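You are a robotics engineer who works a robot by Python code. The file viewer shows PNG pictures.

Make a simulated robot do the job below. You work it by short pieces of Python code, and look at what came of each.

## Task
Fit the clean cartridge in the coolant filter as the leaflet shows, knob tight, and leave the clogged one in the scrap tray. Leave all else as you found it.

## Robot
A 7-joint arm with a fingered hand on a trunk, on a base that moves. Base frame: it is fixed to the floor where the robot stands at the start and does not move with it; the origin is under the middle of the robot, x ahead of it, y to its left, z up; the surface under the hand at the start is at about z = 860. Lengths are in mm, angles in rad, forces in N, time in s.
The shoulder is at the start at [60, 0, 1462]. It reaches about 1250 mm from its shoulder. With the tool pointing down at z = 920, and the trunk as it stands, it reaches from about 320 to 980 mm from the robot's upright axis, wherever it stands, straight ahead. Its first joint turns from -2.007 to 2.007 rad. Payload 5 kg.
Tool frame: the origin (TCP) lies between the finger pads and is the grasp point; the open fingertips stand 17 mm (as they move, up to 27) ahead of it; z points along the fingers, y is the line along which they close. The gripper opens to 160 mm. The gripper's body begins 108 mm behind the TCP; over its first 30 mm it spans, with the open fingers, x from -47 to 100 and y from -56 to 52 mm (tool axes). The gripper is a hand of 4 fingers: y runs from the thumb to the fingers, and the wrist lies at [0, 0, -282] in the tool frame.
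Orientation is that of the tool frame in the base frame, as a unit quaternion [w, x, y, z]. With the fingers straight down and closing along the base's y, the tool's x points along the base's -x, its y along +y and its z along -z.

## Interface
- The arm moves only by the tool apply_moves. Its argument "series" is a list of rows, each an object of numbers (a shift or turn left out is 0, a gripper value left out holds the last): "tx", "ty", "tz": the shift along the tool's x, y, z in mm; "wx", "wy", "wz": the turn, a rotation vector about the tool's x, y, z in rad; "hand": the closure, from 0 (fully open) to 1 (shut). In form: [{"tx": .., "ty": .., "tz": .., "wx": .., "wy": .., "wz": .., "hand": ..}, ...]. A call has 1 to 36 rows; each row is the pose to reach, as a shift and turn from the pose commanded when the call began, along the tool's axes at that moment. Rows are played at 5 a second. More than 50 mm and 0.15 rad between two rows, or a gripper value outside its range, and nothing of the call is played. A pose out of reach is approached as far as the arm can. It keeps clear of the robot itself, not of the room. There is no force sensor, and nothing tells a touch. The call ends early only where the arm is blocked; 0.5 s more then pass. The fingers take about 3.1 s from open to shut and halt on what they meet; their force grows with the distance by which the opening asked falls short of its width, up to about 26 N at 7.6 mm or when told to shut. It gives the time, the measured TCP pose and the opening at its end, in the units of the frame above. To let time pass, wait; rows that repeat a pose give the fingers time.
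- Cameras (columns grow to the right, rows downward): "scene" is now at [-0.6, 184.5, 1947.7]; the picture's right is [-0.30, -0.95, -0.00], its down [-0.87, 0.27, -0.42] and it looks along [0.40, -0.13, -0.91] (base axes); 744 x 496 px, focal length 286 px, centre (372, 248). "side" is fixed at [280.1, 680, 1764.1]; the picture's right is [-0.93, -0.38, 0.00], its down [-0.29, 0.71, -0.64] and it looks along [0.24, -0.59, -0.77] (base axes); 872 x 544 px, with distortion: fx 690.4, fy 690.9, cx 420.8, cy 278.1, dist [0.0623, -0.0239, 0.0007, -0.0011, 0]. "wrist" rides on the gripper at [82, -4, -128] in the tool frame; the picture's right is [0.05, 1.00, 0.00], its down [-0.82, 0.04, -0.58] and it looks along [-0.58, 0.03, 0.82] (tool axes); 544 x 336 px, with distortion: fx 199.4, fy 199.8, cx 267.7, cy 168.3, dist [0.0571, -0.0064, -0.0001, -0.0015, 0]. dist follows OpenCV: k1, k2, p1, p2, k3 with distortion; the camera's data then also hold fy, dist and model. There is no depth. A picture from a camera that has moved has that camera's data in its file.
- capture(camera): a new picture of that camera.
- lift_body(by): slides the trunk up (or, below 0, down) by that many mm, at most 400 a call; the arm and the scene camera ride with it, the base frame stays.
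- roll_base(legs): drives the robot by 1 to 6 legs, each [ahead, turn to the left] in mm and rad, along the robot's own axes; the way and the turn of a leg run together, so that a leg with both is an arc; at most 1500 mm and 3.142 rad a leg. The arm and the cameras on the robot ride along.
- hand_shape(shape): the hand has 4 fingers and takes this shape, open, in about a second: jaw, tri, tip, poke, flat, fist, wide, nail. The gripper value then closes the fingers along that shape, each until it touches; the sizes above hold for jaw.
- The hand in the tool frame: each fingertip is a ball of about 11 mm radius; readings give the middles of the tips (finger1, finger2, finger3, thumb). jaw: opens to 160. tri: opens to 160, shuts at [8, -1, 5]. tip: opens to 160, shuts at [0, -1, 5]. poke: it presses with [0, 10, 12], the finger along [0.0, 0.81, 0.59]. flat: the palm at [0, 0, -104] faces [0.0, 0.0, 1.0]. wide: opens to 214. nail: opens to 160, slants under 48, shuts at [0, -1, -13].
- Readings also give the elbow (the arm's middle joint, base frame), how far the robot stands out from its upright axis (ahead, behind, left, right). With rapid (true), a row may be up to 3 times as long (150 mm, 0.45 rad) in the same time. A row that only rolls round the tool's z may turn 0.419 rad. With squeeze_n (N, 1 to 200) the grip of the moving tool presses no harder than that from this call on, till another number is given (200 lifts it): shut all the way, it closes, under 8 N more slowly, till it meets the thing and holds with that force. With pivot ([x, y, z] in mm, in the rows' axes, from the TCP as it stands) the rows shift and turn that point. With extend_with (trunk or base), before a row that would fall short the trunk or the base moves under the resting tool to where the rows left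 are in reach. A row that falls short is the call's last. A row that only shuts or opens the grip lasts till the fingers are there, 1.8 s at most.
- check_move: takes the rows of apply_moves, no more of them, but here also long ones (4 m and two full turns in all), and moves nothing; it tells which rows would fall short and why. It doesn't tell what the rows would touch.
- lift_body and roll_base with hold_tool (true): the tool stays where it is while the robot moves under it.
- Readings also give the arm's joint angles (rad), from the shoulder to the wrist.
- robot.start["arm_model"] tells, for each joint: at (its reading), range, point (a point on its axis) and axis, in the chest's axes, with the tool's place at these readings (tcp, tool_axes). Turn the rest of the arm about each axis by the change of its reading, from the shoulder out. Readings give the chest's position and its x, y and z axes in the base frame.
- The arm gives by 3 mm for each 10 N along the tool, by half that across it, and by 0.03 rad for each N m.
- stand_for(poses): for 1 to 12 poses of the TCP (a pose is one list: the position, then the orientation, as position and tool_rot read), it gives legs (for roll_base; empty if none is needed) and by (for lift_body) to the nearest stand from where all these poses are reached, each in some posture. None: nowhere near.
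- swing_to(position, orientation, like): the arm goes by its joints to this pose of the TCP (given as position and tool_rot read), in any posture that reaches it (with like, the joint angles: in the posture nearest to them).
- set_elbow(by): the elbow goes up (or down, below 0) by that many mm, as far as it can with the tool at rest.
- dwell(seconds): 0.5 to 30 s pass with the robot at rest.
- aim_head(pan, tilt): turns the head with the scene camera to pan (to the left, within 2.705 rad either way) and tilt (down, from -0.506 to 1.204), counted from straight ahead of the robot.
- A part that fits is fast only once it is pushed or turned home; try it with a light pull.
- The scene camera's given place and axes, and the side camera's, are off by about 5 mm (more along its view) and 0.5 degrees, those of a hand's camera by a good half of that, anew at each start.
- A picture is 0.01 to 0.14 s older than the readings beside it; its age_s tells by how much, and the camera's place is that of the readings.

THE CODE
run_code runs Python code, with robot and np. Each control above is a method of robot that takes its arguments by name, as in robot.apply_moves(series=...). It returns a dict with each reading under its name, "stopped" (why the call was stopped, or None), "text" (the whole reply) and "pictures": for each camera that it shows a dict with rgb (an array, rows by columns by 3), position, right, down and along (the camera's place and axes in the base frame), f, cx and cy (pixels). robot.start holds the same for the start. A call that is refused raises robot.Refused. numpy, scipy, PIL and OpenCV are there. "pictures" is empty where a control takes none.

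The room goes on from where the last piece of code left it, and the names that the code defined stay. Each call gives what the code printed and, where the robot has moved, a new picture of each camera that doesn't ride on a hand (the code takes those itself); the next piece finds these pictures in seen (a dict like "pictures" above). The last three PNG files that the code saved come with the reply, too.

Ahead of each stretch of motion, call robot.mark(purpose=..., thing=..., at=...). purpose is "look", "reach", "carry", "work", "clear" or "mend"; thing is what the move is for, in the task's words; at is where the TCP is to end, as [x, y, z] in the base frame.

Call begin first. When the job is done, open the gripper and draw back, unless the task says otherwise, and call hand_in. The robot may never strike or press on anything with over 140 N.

Request:
begin()

```text
The code runs in /workdir/runs/start0.
t: 0.0
position: [512.3, -317.1, 1020.6]
tool_rot: [0.0, 0.0, 1.0, 0.0]
width: 160.0
shape: jaw
fingertips: [[30.2, 90.0, 8.2], [-0.4, 90.3, 7.4], [-30.2, 89.9, 7.1], [-0.2, -91.5, 4.5]]
joint angles: [0.604, 0.887, -0.01, 2.046, 0.037, 0.211, -2.218]
elbow: [398.1, -234.3, 1744.4]
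trunk travel left (down, up): [-817.0, 173.0]
robot x, y, heading: [-0.9, -2.3, 0.002]
stands out: [577.0, 310.0, 350.0, 426.0]
chest position: [1.0, -0.5, 1462.0]
chest axes: [[1.0, 0.0, -0.0001], [0.0, 1.0, 0.0001], [0.0001, -0.0001, 1.0]]
head pan, tilt: [-0.302, 1.136]
at 0 s; pictures: scene, side
```

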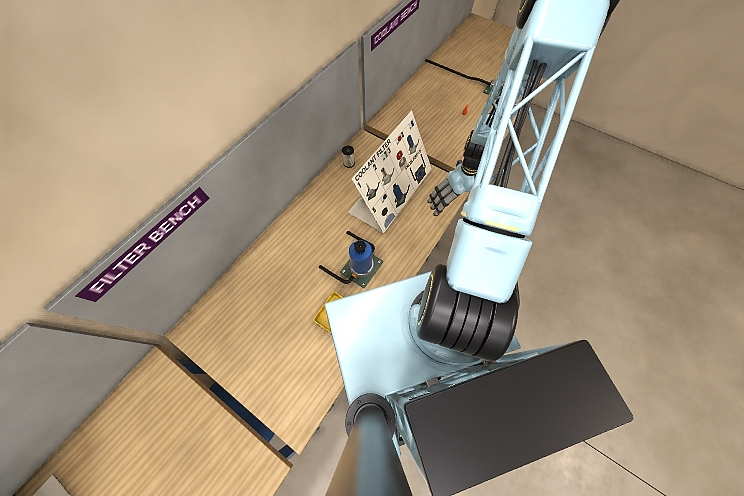

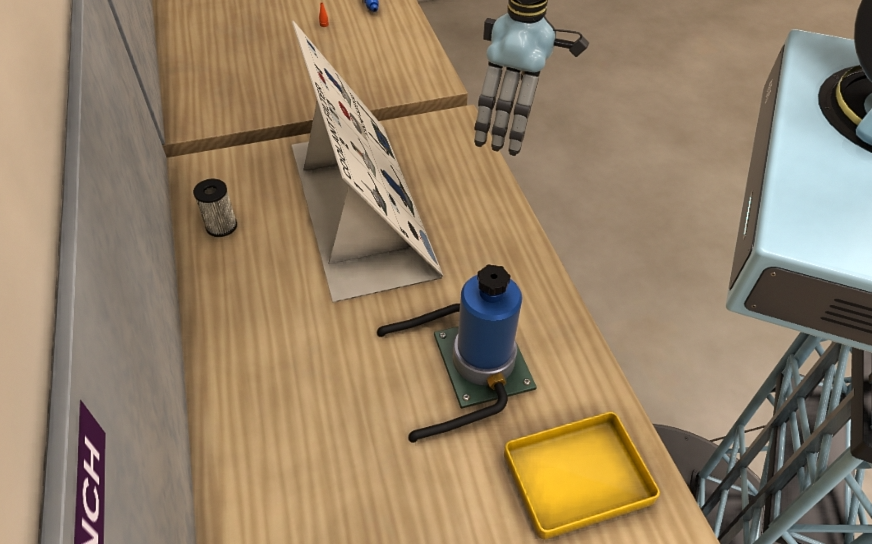

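```python
from PIL import Image
import cv2
print(robot.start.keys())
print(robot.start['arm_model'])
P=robot.start['pictures']
for k,v in P.items():
    print(k,{a:b for a,b in v.items() if a!='rgb'})
def crop(p,box,s,name):
    im=Image.fromarray(p['rgb'] if isinstance(p,dict) else p).crop(box)
    im=im.resize((int(im.width*s),int(im.height*s)),Image.LANCZOS); im.save(name)
crop(P['scene'],(330,95,450,245),7,'a.png')
crop(P['side'],(170,0,480,320),3.5,'b.png')
r=robot.capture(camera='wrist')
print(r['text'])
w=r['pictures']['wrist']
crop(w,(0,0,544,336),2,'c.png')
```

```text
dict_keys(['stopped', 'text', 't', 'position', 'tool_rot', 'width', 'shape', 'fingertips', 'joint angles', 'elbow', 'trunk travel left (down, up)', 'robot x, y, heading', 'stands out', 'chest position', 'chest axes', 'head pan, tilt', 'pictures', 'arm_model'])
{'at': [0.60458, 0.8861, -0.01012, 2.04483, 0.03735, 0.21066, -2.21831], 'range': [[-1.95477, 1.95477], [-0.31416, 2.70526], [-2.56563, 2.56563], [0.03491, 2.56563], [-2.86234, 2.86234], [-2.00713, 2.00713], [-3.00197, 3.00197]], 'point': [[59.9, 0.1, -99.9], [59.9, 0.1, 0.1], [155.3, -65.8, 94.8], [400.2, -235.5, 282.4], [459.5, -278.3, 147.2], [511.8, -317.9, -159.2], [511.8, -317.9, -229.2]], 'axis': [[0.0001, -0.0001, -1.0], [0.5684, 0.8227, 0.0], [0.6373, -0.4403, 0.6325], [0.5736, 0.8191, -0.0078], [0.167, -0.1263, -0.9778], [0.6032, 0.7976, 0.0], [0.0002, -0.0001, -1.0]], 'slides': [False, False, False, False, False, False, False], 'tcp': [511.9, -318.0, -440.9], 'tool_axes': [[-1.0, 0.0, -0.0002], [0.0, 1.0, -0.0001], [0.0002, -0.0001, -1.0]]}
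scene {'position': array([-6.0000e-01,  1.8450e+02,  1.9477e+03]), 'right': array([-2.976e-01, -9.547e-01, -1.000e-04]), 'down': array([-0.8662,  0.27  , -0.4205]), 'along': array([ 0.4015, -0.1251, -0.9073]), 'f': 285.9, 'cx': 372.0, 'cy': 248.0, 'age_s': 0.028}
wrist {'position': array([ 428.4, -322.4, 1148.3]), 'right': array([-5.110e-02,  9.987e-01, -9.000e-04]), 'down': array([0.8155, 0.0422, 0.5773]), 'along': array([ 0.5765,  0.0287, -0.8166]), 'f': 199.4, 'cx': 267.7, 'cy': 168.3, 'fy': 199.8, 'dist': array([ 0.0571, -0.0064, -0.0001, -0.0015,  0.    ]), 'model': 'radial', 'age_s': 0.021}
side {'position': array([ 280.1,  680. , 1764.1]), 'right': array([-0.9259, -0.3778,  0.    ]), 'down': array([-0.2902,  0.7113, -0.6402]), 'along': array([ 0.2419, -0.5928, -0.7682]), 'f': 690.4, 'cx': 420.8, 'cy': 278.1, 'fy': 690.9, 'dist': array([ 0.0623, -0.0239,  0.0007, -0.0011,  0.    ]), 'model': 'radial', 'age_s': 0.053}
taken
at 0 s; pictures: a.png, b.png, c.png
```

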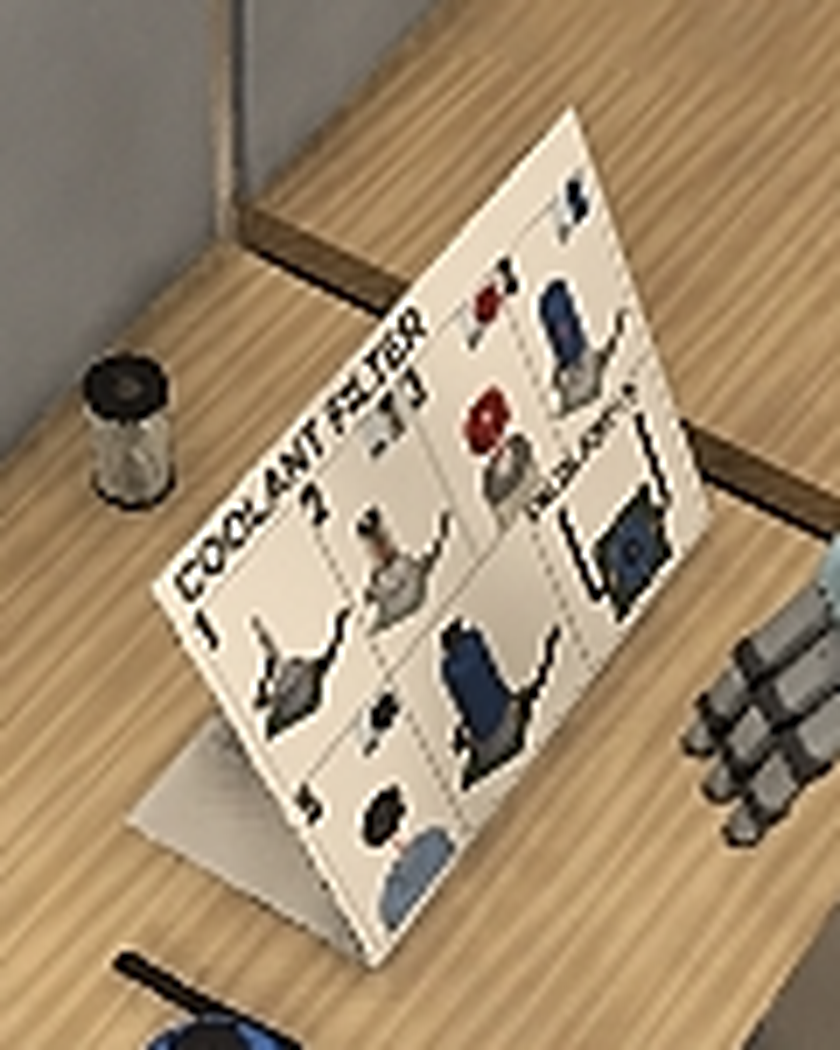

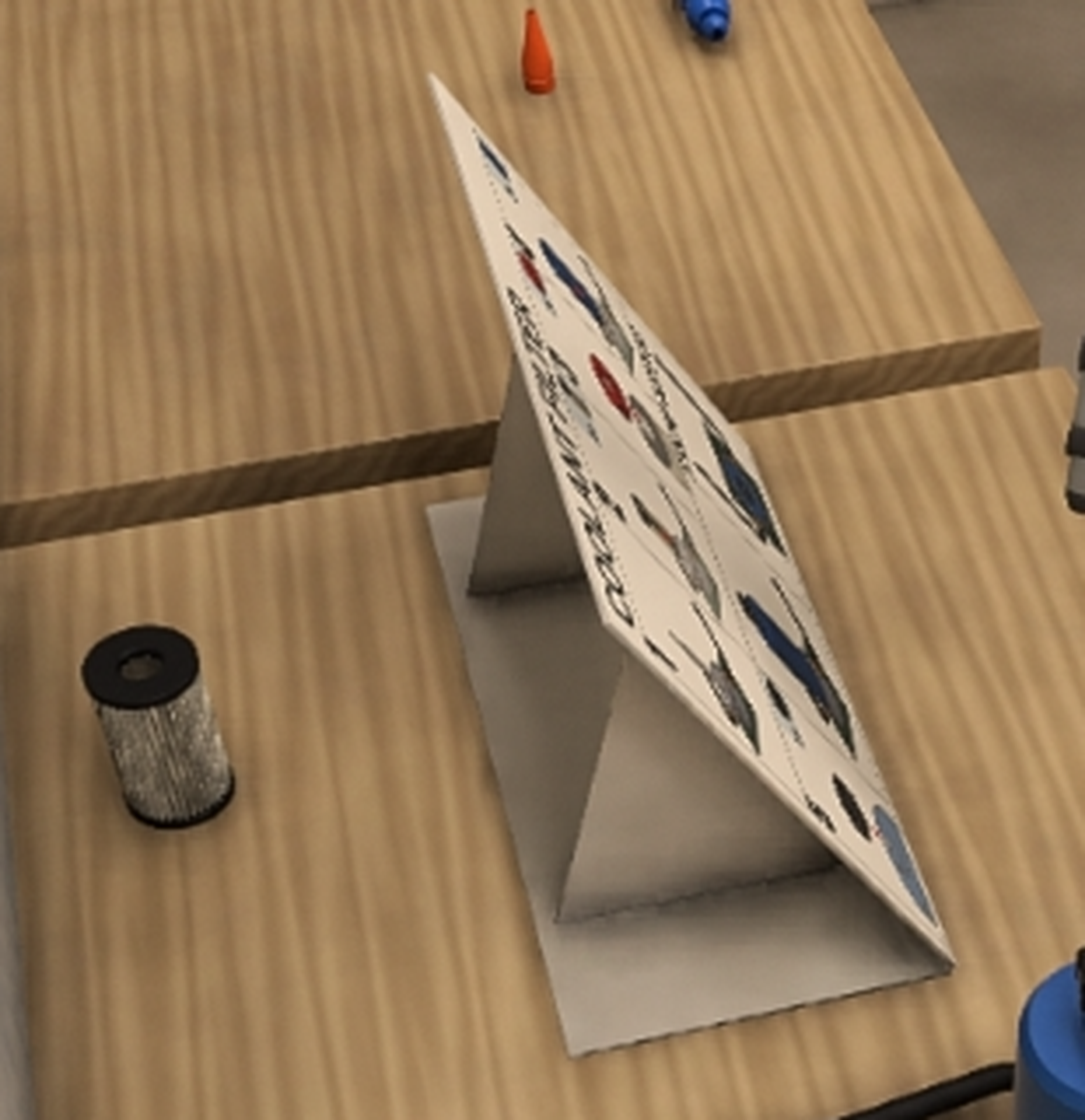

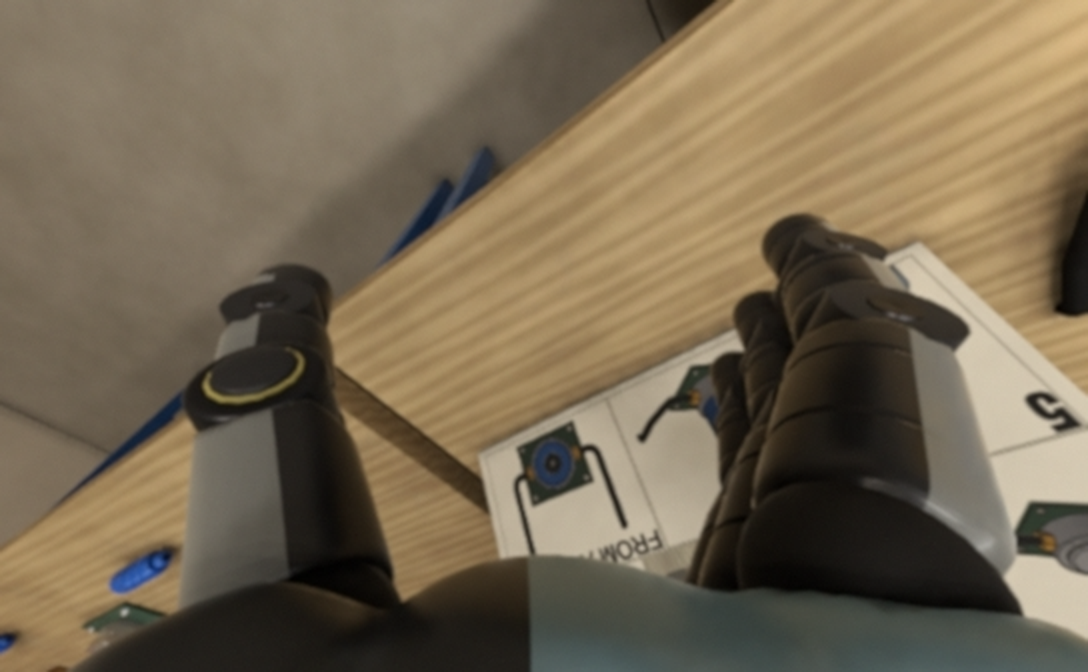

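```python
from scipy.spatial.transform import Rotation as Rot
np.set_printoptions(precision=2,suppress=True)
def Kd(p):
    K=np.array([[p['f'],0,p['cx']],[0,p.get('fy',p['f']),p['cy']],[0,0,1.]])
    return K,np.array(p.get('dist',np.zeros(5)),float)
def ray(p,u,v):
    K,d=Kd(p)
    x,y=cv2.undistortPointsIter(np.array([[[u,v]]],float),K,d,None,None,(cv2.TERM_CRITERIA_COUNT|cv2.TERM_CRITERIA_EPS,50,1e-9))[0,0]
    r=x*np.array(p['right'])+y*np.array(p['down'])+np.array(p['along'])
    return np.array(p['position'],float),r/np.linalg.norm(r)
def onz(p,u,v,z):
    o,r=ray(p,u,v); return o+r*(z-o[2])/r[2]
def proj(p,X):
    X=np.atleast_2d(np.array(X,float))-np.array(p['position'])
    C=np.stack([X@np.array(p['right']),X@np.array(p['down']),X@np.array(p['along'])],1)
    K,d=Kd(p)
    return cv2.projectPoints(C,np.zeros(3),np.zeros(3),K,d)[0][:,0]
def tri(*obs):
    A=np.zeros((3,3));b=np.zeros(3);L=[]
    for p,u,v in obs:
        o,r=ray(p,u,v);M=np.eye(3)-np.outer(r,r);A+=M;b+=M@o;L.append((o,M))
    X=np.linalg.solve(A,b)
    return X,[round(float(np.linalg.norm(M@(X-o))),1) for o,M in L]
S0=P['scene'];D0=P['side']
print('knob',tri((S0,360,246.5),(D0,494,276)))
print('cart top',tri((S0,348,150.2),(D0,210.5,190)))
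print('leaf TL',tri((S0,352,179),(D0,343,178)))
print('leaf TR',tri((S0,411.7,110),(D0,293,21)))
print('leaf BL',tri((S0,383.5,233.4),(D0,442,276)))
print('leaf BR',tri((S0,431.5,168),(D0,384,128)))
print('hose',tri((S0,320.5,266.5),(D0,413,437)),tri((S0,347.5,232.5),(D0,381,331)))
for n,(u,v) in dict(t1=(506,444),t2=(613,412),t3=(660,494),t4=(543,537),e1=(475,105),e2=(715,543),b1=(167,157),b2=(195,543),p1=(434,331),p2=(462,407),p3=(536,388)).items():
    print(n,onz(D0,u,v,860))
crop(D0,(400,250,680,544),3.5,'a.png')
crop(S0,(300,210,400,340),8,'b.png')
# rectify leaflet
src=np.float32([[352,179],[411.7,110],[431.5,168],[383.5,233.4]])
H=cv2.getPerspectiveTransform(src,np.float32([[0,0],[1200,0],[1200,850],[0,850]]))
Image.fromarray(cv2.warpPerspective(S0['rgb'],H,(1200,850),flags=cv2.INTER_CUBIC)).save('c.png')
```

```text
knob (array([ 410.97,   99.23, 1061.83]), [1.8, 1.8])
cart top (array([943.49,   5.15, 949.42]), [0.8, 0.8])
leaf TL (array([ 649.4 ,   57.34, 1119.39]), [0.8, 0.8])
leaf TR (array([ 907.07, -268.48, 1123.47]), [2.1, 2.1])
leaf BL (array([531.47, -32.93, 862.81]), [0.8, 0.8])
leaf BR (array([ 789.02, -358.83,  868.35]), [4.8, 4.8])
hose (array([463.76, 259.42, 860.07]), [0.1, 0.1]) (array([579.  , 113.53, 867.45]), [0.7, 0.7])
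t1 [337.72 219.48 860.  ]
t2 [208.91 111.6  860.  ]
t3 [125.71 209.44 860.  ]
t4 [254.77 324.67 860.  ]
e1 [ 639.54 -508.89  860.  ]
e2 [ 51.06 247.2  860.  ]
b1 [1145.79 -116.56  860.  ]
b2 [665.42 498.59 860.  ]
p1 [503.57  76.39 860.  ]
p2 [415.35 187.93 860.  ]
p3 [323.57 115.63 860.  ]
at 0 s; pictures: a.png, b.png, c.png
```

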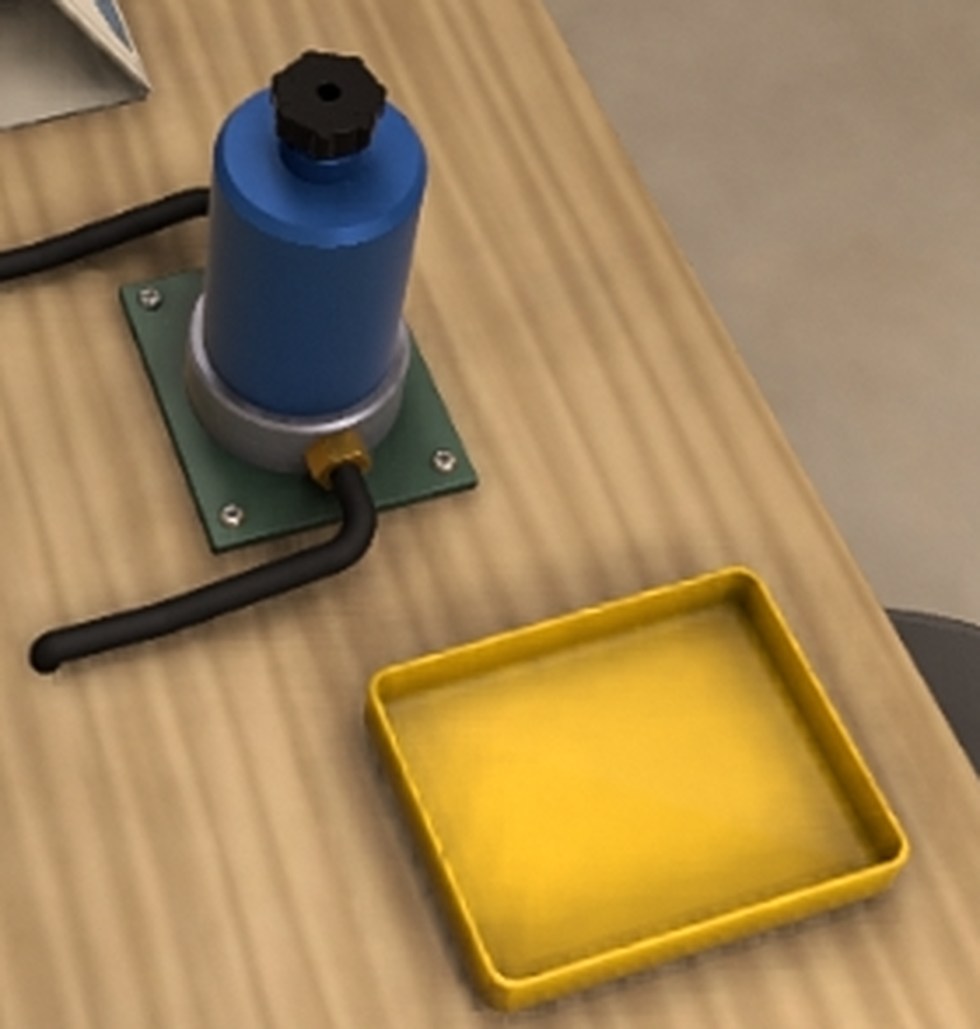

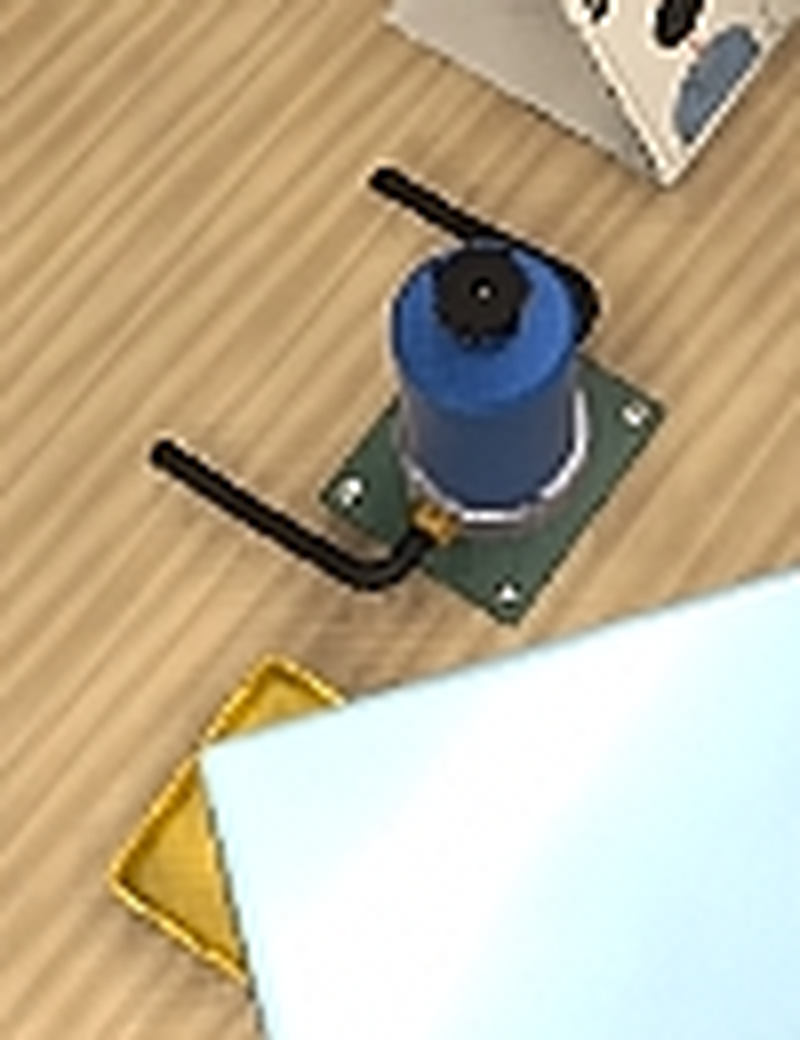

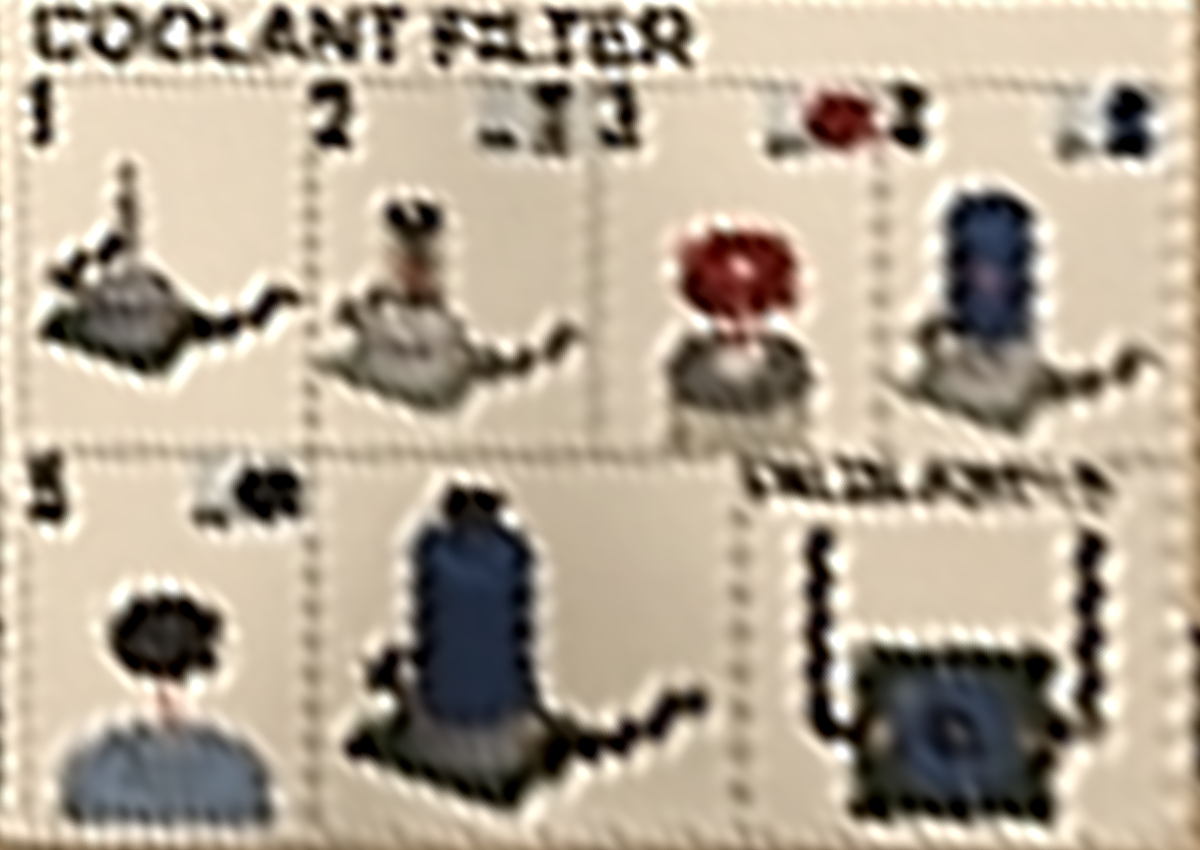

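```python
from PIL import ImageDraw
def circ(c,r,n=72):
    a=np.linspace(0,2*np.pi,n+1); return np.stack([c[0]+r*np.cos(a),c[1]+r*np.sin(a),np.full(n+1,c[2])],1)
def over(p,box,s,curves,name,pts=()):
    im=Image.fromarray(p['rgb']).crop(box); im=im.resize((int(im.width*s),int(im.height*s)),Image.BICUBIC)
    d=ImageDraw.Draw(im)
    cols=['red','lime','cyan','yellow','magenta','white','orange']
    for i,c in enumerate(curves):
        q=(proj(p,c)+0.5-np.array(box[:2]))*s
        d.line([tuple(x) for x in q],fill=cols[i%7],width=1)
    for X in pts:
        q=((proj(p,X)+0.5-np.array(box[:2]))*s)[0]
        d.ellipse([q[0]-2,q[1]-2,q[0]+2,q[1]+2],outline='red')
    if name: im.save(name)
    return im
ax=onz(D0,493.6,275.8,1062)[:2];print(ax)
over(D0,(425,255,550,415),6,[circ([*ax,1062],21),circ([*ax,1048],21),circ([*ax,1020],41),circ([*ax,900],41),circ([*ax,897],47),circ([*ax,867],47)],'a.png')
cx=onz(D0,210,189.8,949)[:2];print(cx)
over(D0,(180,170,250,245),10,[circ([*cx,949],27),circ([*cx,949],9),circ([*cx,860],27)],'b.png')
def Rz(psi): return Rot.from_euler('z',psi).as_matrix()@np.diag([-1.,1,-1])
def quat(R):
    q=Rot.from_matrix(R).as_quat(); return [q[3],q[0],q[1],q[2]]
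def q2R(q): return Rot.from_quat([q[1],q[2],q[3],q[0]]).as_matrix()
for nm,ps in dict(knob=[[411,99,1060]],hi=[[411,99,1230]],tray=[[260,225,950]],cart=[[943,5,930]],carth=[[943,5,1100]],all=[[411,99,1060],[411,99,1230],[260,225,950],[943,5,930]]).items():
    r=robot.stand_for(poses=[p+quat(Rz(0.66)) for p in ps]); print(nm,r['text'])
print('partition top',tri((S0,362,37),(D0,60,0)))
print('chest corner',tri((S0,325,303),(D0,757,262)))
print('stand base',onz(D0,336,300,860),onz(D0,292,145,860))
```

```text
[413.24  98.02]
[943.91   5.25]
knob legs: []
by: 0.0
hi legs: []
by: 0.0
tray legs: []
by: 0.0
cart legs: [[0.0, -0.785], [212.1, 0.0], [0.0, 0.785]]
by: -100.0
carth legs: [[0.0, -0.785], [212.1, 0.0], [0.0, 0.785]]
by: 0.0
all legs: [[0.0, -0.983], [270.4, 0.0], [0.0, 0.983]]
by: -100.0
partition top (array([1357.42, -192.96, 1135.54]), [35.7, 35.7])
chest corner (array([ 171.39,  236.51, 1342.92]), [1.8, 1.8])
stand base [677.16  79.2  860.  ] [ 937.77 -243.34  860.  ]
at 0 s; pictures: scene, side, a.png, b.png
```

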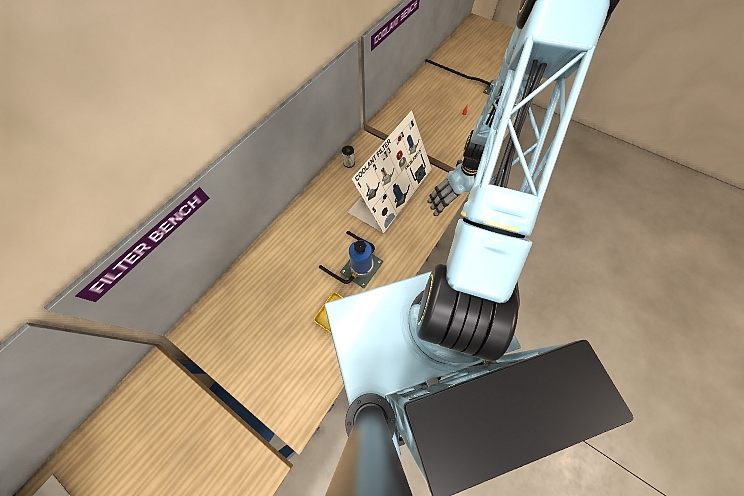

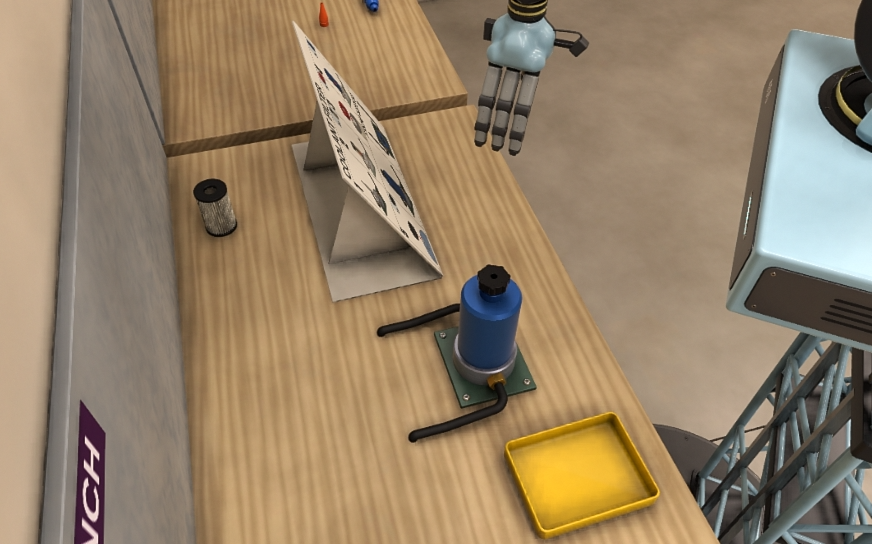

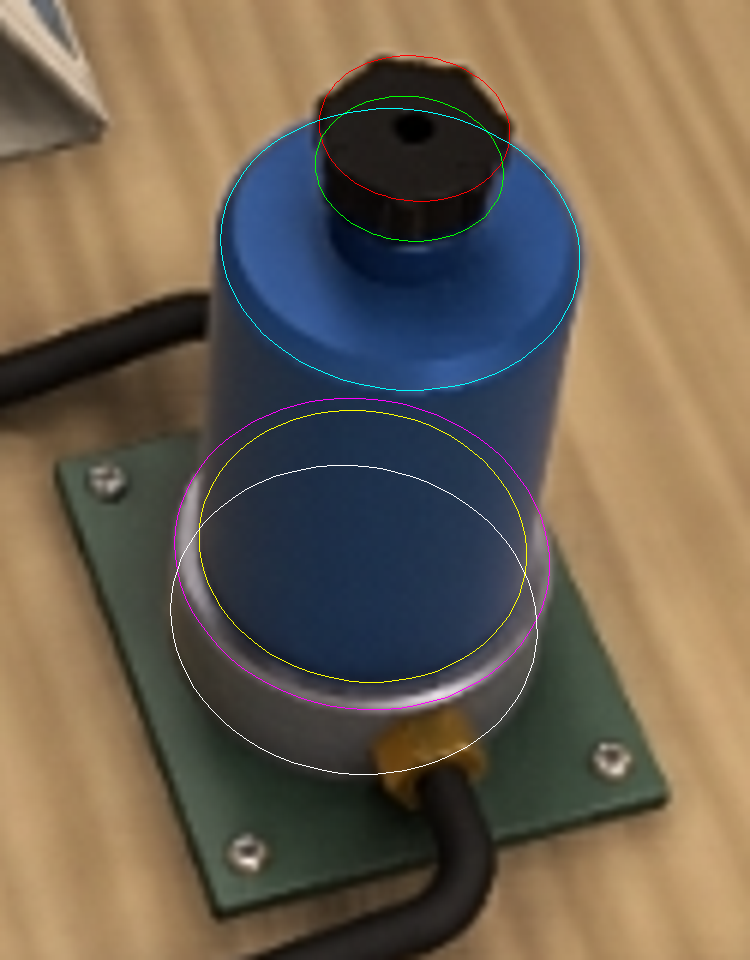

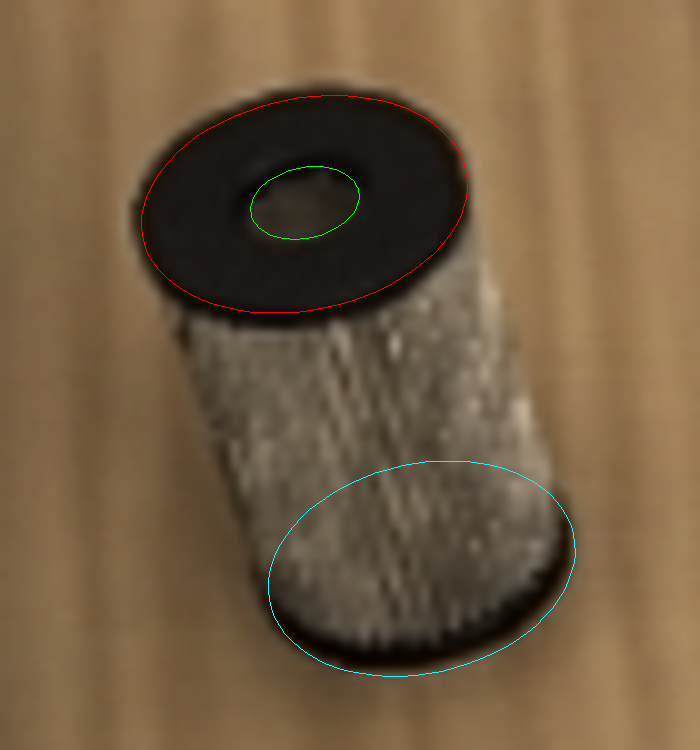

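```python
AM=robot.start['arm_model']
def fk(q,chest=np.array([0,0,1462.])):
    R=np.eye(3);t=np.zeros(3);pts=[]
    for i in range(7):
        a=np.array(AM['axis'][i]);a/=np.linalg.norm(a);p=np.array(AM['point'][i])
        pts.append(R@p+t+chest)
        Ri=Rot.from_rotvec(a*(q[i]-AM['at'][i])).as_matrix()
        t=R@(p-Ri@p)+t;R=R@Ri
    return R@np.array(AM['tcp'])+t+chest,R@np.array(AM['tool_axes']).T,np.array(pts)
CMD=dict(p=np.array([512.,-317.6,1021.]),R=Rz(0),h=0.)
def rows_for(poses):
    out=[]
    for p,R,h in poses:
        d=CMD['R'].T@(np.array(p)-CMD['p']);w=Rot.from_matrix(CMD['R'].T@R).as_rotvec()
        r=dict(tx=d[0],ty=d[1],tz=d[2],wx=w[0],wy=w[1],wz=w[2])
        r={k:round(float(v),4) for k,v in r.items()}
        if h is not None:r['hand']=float(h)
        out.append(r)
    return out
for nm,ps in dict(cart=[((500,-200,1250),0.3),((800,-50,1200),0.66),((943,5,1050),0.66),((943,5,935),0.66)],
   tray=[((411,99,1230),0.66),((300,200,1150),0.66),((260,225,950),0.66)]).items():
    r=robot.check_move(series=rows_for([(p,Rz(a),None) for p,a in ps]));print(nm,r['text'])
pts=np.array(AM['point']);print(np.linalg.norm(pts[3]-pts[1]),np.linalg.norm(pts[5]-pts[3]))
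# the partition's top edge
n=np.array([0.789,0.614,0])
for (u,v) in [(362,37),(48,305),(200,175)]:
    o,r=ray(S0,u,v);print(o+r*(832-o@n)/(r@n))
```

```text
cart every row is in reach
fingertips at the last pose, as now bent (base frame): [[864.0, 57.0, 928.0], [888.0, 76.0, 928.0], [911.0, 94.0, 928.0], [999.0, -68.0, 931.0]]
tray would fall short: row 2, 3 (row 2: joint 4 at its end (1 is at the shoulder); short by 149.0 mm and 0.0 rad; another posture of the arm reaches the last pose; with extend_with the robot looks for a place from which the rows are in reach)
fingertips at the last pose, as now bent (base frame): [[181.0, 277.0, 943.0], [205.0, 296.0, 943.0], [228.0, 314.0, 943.0], [316.0, 152.0, 946.0]]
501.0037325210262 462.87674385304774
[1161.18 -137.09 1287.93]
[ 380.88  865.61 1279.83]
[ 665.15  500.32 1283.48]
at 0 s; pictures: scene, side
```

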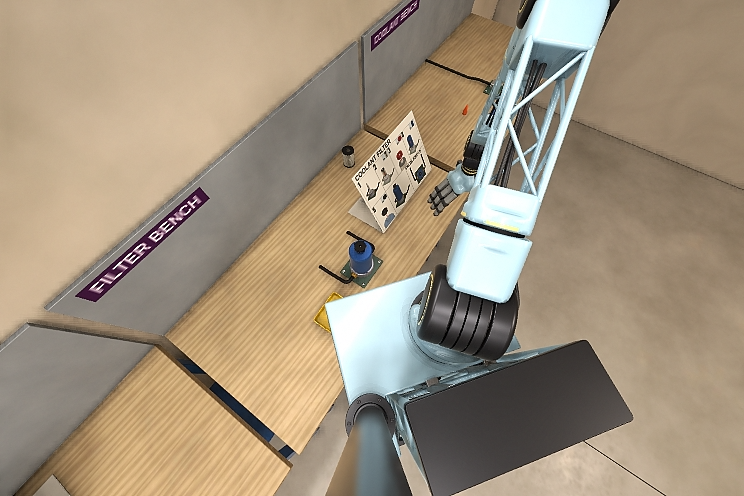

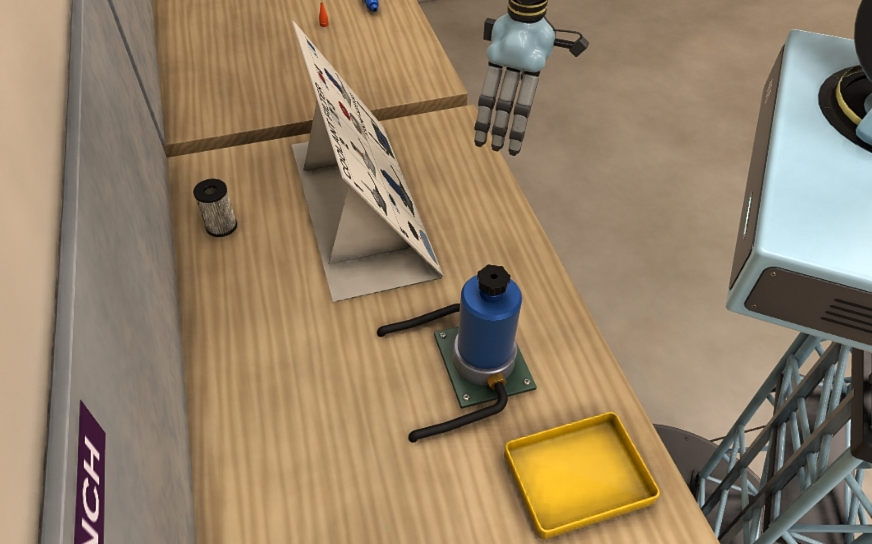

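```python
q0=np.array(robot.start['joint angles'])
for q4 in [0.035,0.5,1,2,2.3,2.4,2.5,2.565]:
    q=q0.copy();q[3]=q4;p,R,pts=fk(q);print(q4,np.linalg.norm(pts[5]-pts[1]))
def chk(ps,nm=''):
    r=robot.check_move(series=rows_for([(p,Rz(a),None) for p,a in ps]));print(nm,r['text'].split('\n')[0])
chk([((470,-100,1100),0.3),((412,99,1100),0.66)]+[((412,99,z),0.66) for z in (1050,1000,950,1000,1050,1100,1140,1180,1200,1230)],'col')
chk([((470,-100,1100),0.3),((412,99,1130),0.66),((380,180,1100),0.66),((310,220,1010),0.66),((260,230,950),0.66)],'tray')
chk([((470,-100,1100),-1),((412,99,1130),-2),((412,99,1100),-3),((412,99,1070),-4.2)],'wind')
```

```text
0.035 961.3623581355245
0.5 951.5664579724148
1 884.0703820901517
2 592.2338726913879
2.3 472.26632210878984
2.4 429.8354910843092
2.5 386.3732570599824
2.565 357.62847840317784
col every row is in reach
tray every row is in reach
wind every row is in reach
at 0 s; pictures: scene, side
```

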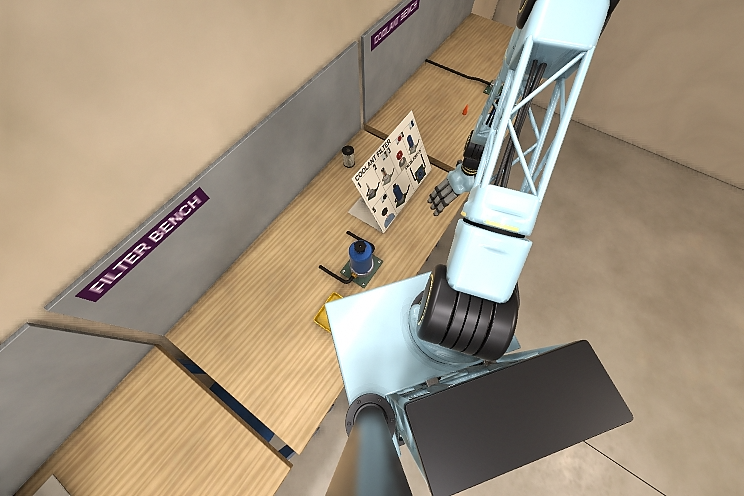

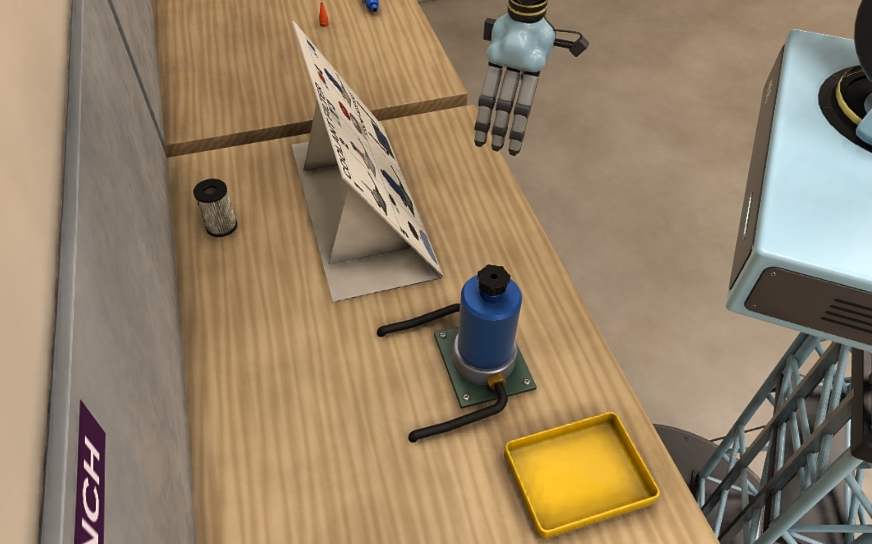

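```python
W0=P['wrist']
Rm=q2R(robot.start['tool_rot']);pm=np.array(robot.start['position'])
WC={k:Rm.T@np.array(W0[k]) for k in('right','down','along')};WC['position']=Rm.T@(W0['position']-pm);print(WC)
def wcam(p,R):
    d=dict(W0);d['position']=np.array(p)+R@WC['position']
    for k in('right','down','along'):d[k]=R@WC[k]
    return d
tv=np.array([0.614,-0.789,0]);kv=np.array([0,0,1.])
def NT(a,b,z): return a*n+b*tv+z*kv
LF=np.array([[649.4,57.3,1120],[907,-268.5,1122],[789,-358.8,864],[531.5,-33,863]])
def lp(a,b): return (LF[0]*(1-a)+LF[1]*a)*(1-b)+(LF[3]*(1-a)+LF[2]*a)*b
grid=[np.array([lp(a,b) for b in np.linspace(0,1,10)]) for a in(0,.25,.5,.75,1)]+[np.array([lp(a,b) for a in np.linspace(0,1,10)]) for b in(0,.09,.53,1)]
def tilt(psi,th): return Rot.from_rotvec(-tv*th*-1).as_matrix()@Rz(psi)
print(tilt(0,0.7)[:,2])
ims=[]
for (a,b,z,psi,th) in [(370,500,1100,0.66,0.75),(370,500,1120,0.3,0.8),(370,480,1130,0,0.8),(390,480,1150,0.3,0.9)]:
    ims.append(over(wcam(NT(a,b,z),tilt(psi,th)),(0,0,544,336),1,grid,None))
im=Image.new('RGB',(1088,672))
for i,x in enumerate(ims): im.paste(x,((i%2)*544,(i//2)*336))
im.save('a.png')
```

```text
{'right': array([0.05, 1.  , 0.  ]), 'down': array([-0.82,  0.04, -0.58]), 'along': array([-0.58,  0.03,  0.82]), 'position': array([  83.9,   -5.3, -127.7])}
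[ 0.51  0.4  -0.76]
at 0 s; pictures: a.png
```

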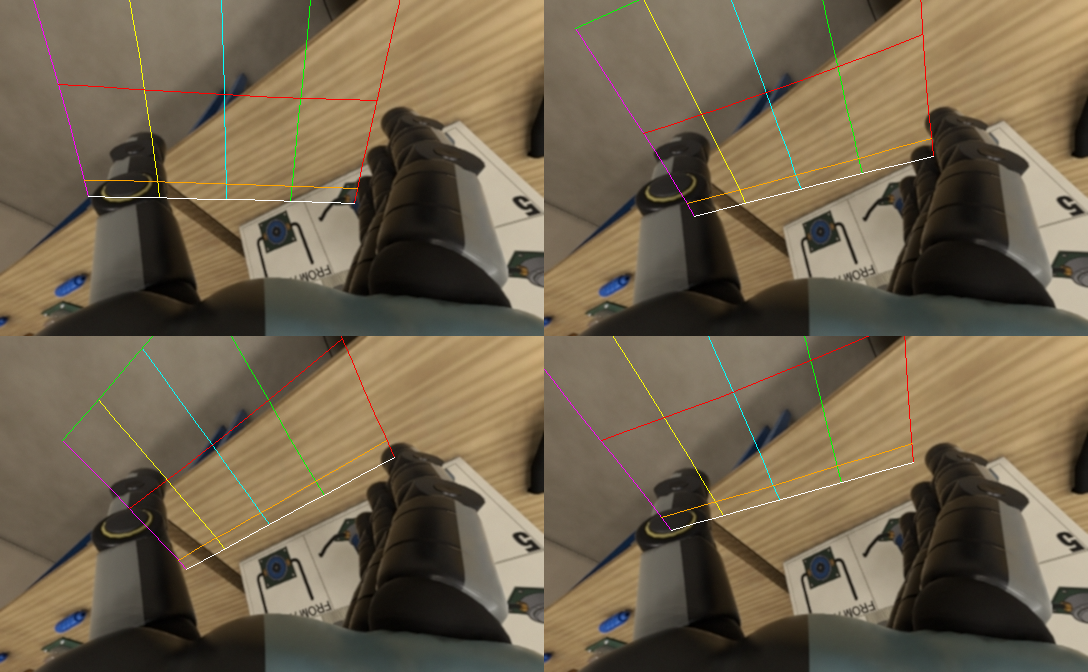

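```python
from scipy.interpolate import PchipInterpolator, CubicSpline
CMD.update(psi=0.,tv=np.zeros(2))
def RR(psi,tl=(0,0)): return Rot.from_rotvec([tl[0],tl[1],0]).as_matrix()@Rz(psi)
def state(): return np.array([*CMD['p'],CMD['psi'],*CMD['tv'],CMD['h']])
def wp(p=None,psi=None,tl=None,h=None): return dict(p=p,psi=psi,tl=tl,h=h)
def fill(ws,s=None):
    s=state() if s is None else np.array(s); out=[s.copy()]
    for w in ws:
        s=s.copy()
        if w['p'] is not None:s[:3]=w['p']
        if w['psi'] is not None:s[3]=w['psi']
        if w['tl'] is not None:s[4:6]=w['tl']
        if w['h'] is not None:s[6]=w['h']
        out.append(s)
    return np.array(out)
def plan(ws,v=44,w=0.14,s=None,ease=True):
    """smooth rows through waypoints; v,w may be lists per segment"""
    A=fill(ws,s);m=len(A)-1
    v=np.broadcast_to(v,m).astype(float);w=np.broadcast_to(w,m).astype(float)
    d=np.diff(A,axis=0)
    c=np.maximum(np.maximum(np.linalg.norm(d[:,:3],axis=1)/v,np.linalg.norm(d[:,3:6],axis=1)/w),1e-3)
    u=np.r_[0,np.cumsum(c)];f=PchipInterpolator(u,A)
    U=np.linspace(0,u[-1],2000);B=f(U);dB=np.diff(B,axis=0)
    seg=np.clip(np.searchsorted(u,U[1:])-1,0,m-1)
    cost=np.maximum(np.linalg.norm(dB[:,:3],axis=1)/v[seg],np.linalg.norm(dB[:,3:6],axis=1)/w[seg])+1e-9
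    T=np.r_[0,np.cumsum(cost)];L=T[-1]
    if ease and L>2:
        N=int(np.ceil(L+1));st=np.ones(N);st[0]=st[-1]=0.5
    else:
        N=max(1,int(np.ceil(L)));st=np.ones(N)
    tt=np.cumsum(st)/st.sum()*L
    out=f(np.interp(tt,T,U));out[-1]=A[-1]
    return [o for o in out]
def torows(S):
    rows=[];prev=np.zeros(3)
    for s in S:
        d=CMD['R'].T@(s[:3]-CMD['p']);w=Rot.from_matrix(CMD['R'].T@RR(s[3],s[4:6])).as_rotvec()
        a=np.linalg.norm(w)
        if a>1e-6:
            w=min([w*(1+k*2*np.pi/a) for k in(-2,-1,0,1)],key=lambda x:np.linalg.norm(x-prev))
        prev=w
        r={k:round(float(x),4) for k,x in zip(('tx','ty','tz','wx','wy','wz'),[*d,*w])}
        r['hand']=round(float(np.clip(s[6],0,1)),4);rows.append(r)
    return rows
LAST={}
def report(r):
    global LAST;LAST=r
    p=np.array(r['position']);R=q2R(r['tool_rot'])
    e=Rot.from_matrix(R@CMD['R'].T).as_rotvec()
    print('t',r['t'],'stop',r['stopped'],'pos',p,'err',p-CMD['p'],'roterr',np.round(e*1000,0),'w',r['width'],'psi',round(CMD['psi'],3))
    print('  tips',r['fingertips'],'q',r['joint angles'],'chest z',r['chest position'][2])
def play(S,**kw):
    S=list(S)
    while S:
        part,S=S[:36],S[36:]
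        r=robot.apply_moves(series=torows(part),**kw)
        s=part[-1];CMD.update(p=s[:3].copy(),psi=float(s[3]),tv=s[4:6].copy(),h=float(s[6]),R=RR(s[3],s[4:6]))
        if r['stopped']:
            print('STOPPED',r['text']);break
    report(r);return r
def check(S):
    S=list(S);k=max(1,int(np.ceil(len(S)/36)));S=S[::-1][::k][::-1]
    print(len(S),robot.check_move(series=torows(S))['text'].split('\n')[0])
def cap(c): return robot.capture(camera=c)['pictures'][c]
pl=NT(375,500,1110)
S=plan([wp(pl,0.4,tv[:2]*0.5)]);check(S)
robot.mark(purpose='look',thing='leaflet',at=[float(x) for x in pl])
r=play(S);print(r['text'],r['pictures'].keys())
w1=cap('wrist');crop(w1,(0,0,544,336),2,'a.png')
q=proj(w1,LF).astype(np.float32)
aa,bb=np.meshgrid(np.linspace(-.03,1.03,1200),np.linspace(-.03,1.03,860))
X=(LF[0]*(1-aa[...,None])+LF[1]*aa[...,None])*(1-bb[...,None])+(LF[3]*(1-aa[...,None])+LF[2]*aa[...,None])*bb[...,None]
m=proj(w1,X.reshape(-1,3)).reshape(860,1200,2).astype(np.float32)
Image.fromarray(cv2.remap(w1['rgb'],m[...,0],m[...,1],cv2.INTER_CUBIC)).save('b.png')
```

```text
6 every row is in reach
t 1.7 stop None pos [ 603.3 -166.  1111.2] err [ 0.42 -1.75  1.2 ] roterr [-6.  2. -2.] w 160.0 psi 0.4
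  tips [[30.5, 90.2, 6.2], [0.0, 90.2, 6.0], [-29.9, 89.6, 5.6], [-0.2, -91.5, 4.5]] q [1.068, 0.88, 0.646, 2.204, -0.127, 0.031, -2.501] chest z 1462.0
t: 1.7
position: [603.3, -166.0, 1111.2]
tool_rot: [0.22, -0.192, 0.95, 0.107]
width: 160.0
shape: jaw
fingertips: [[30.5, 90.2, 6.2], [0.0, 90.2, 6.0], [-29.9, 89.6, 5.6], [-0.2, -91.5, 4.5]]
joint angles: [1.068, 0.88, 0.646, 2.204, -0.127, 0.031, -2.501]
elbow: [280.6, -345.0, 1754.7]
joints allow a turn about the tool's z of: [6.283, -1.745]
trunk travel left (down, up): [-817.0, 173.0]
robot x, y, heading: [-0.9, -2.3, 0.002]
stands out: [664.0, 310.0, 350.0, 435.0]
chest position: [1.1, -0.5, 1462.0]
chest axes: [[1.0, 0.0, -0.0001], [0.0, 1.0, 0.0], [0.0001, 0.0, 1.0]]
head pan, tilt: [-0.302, 1.136] dict_keys([])
at 2 s; pictures: scene, side, a.png, b.png
```

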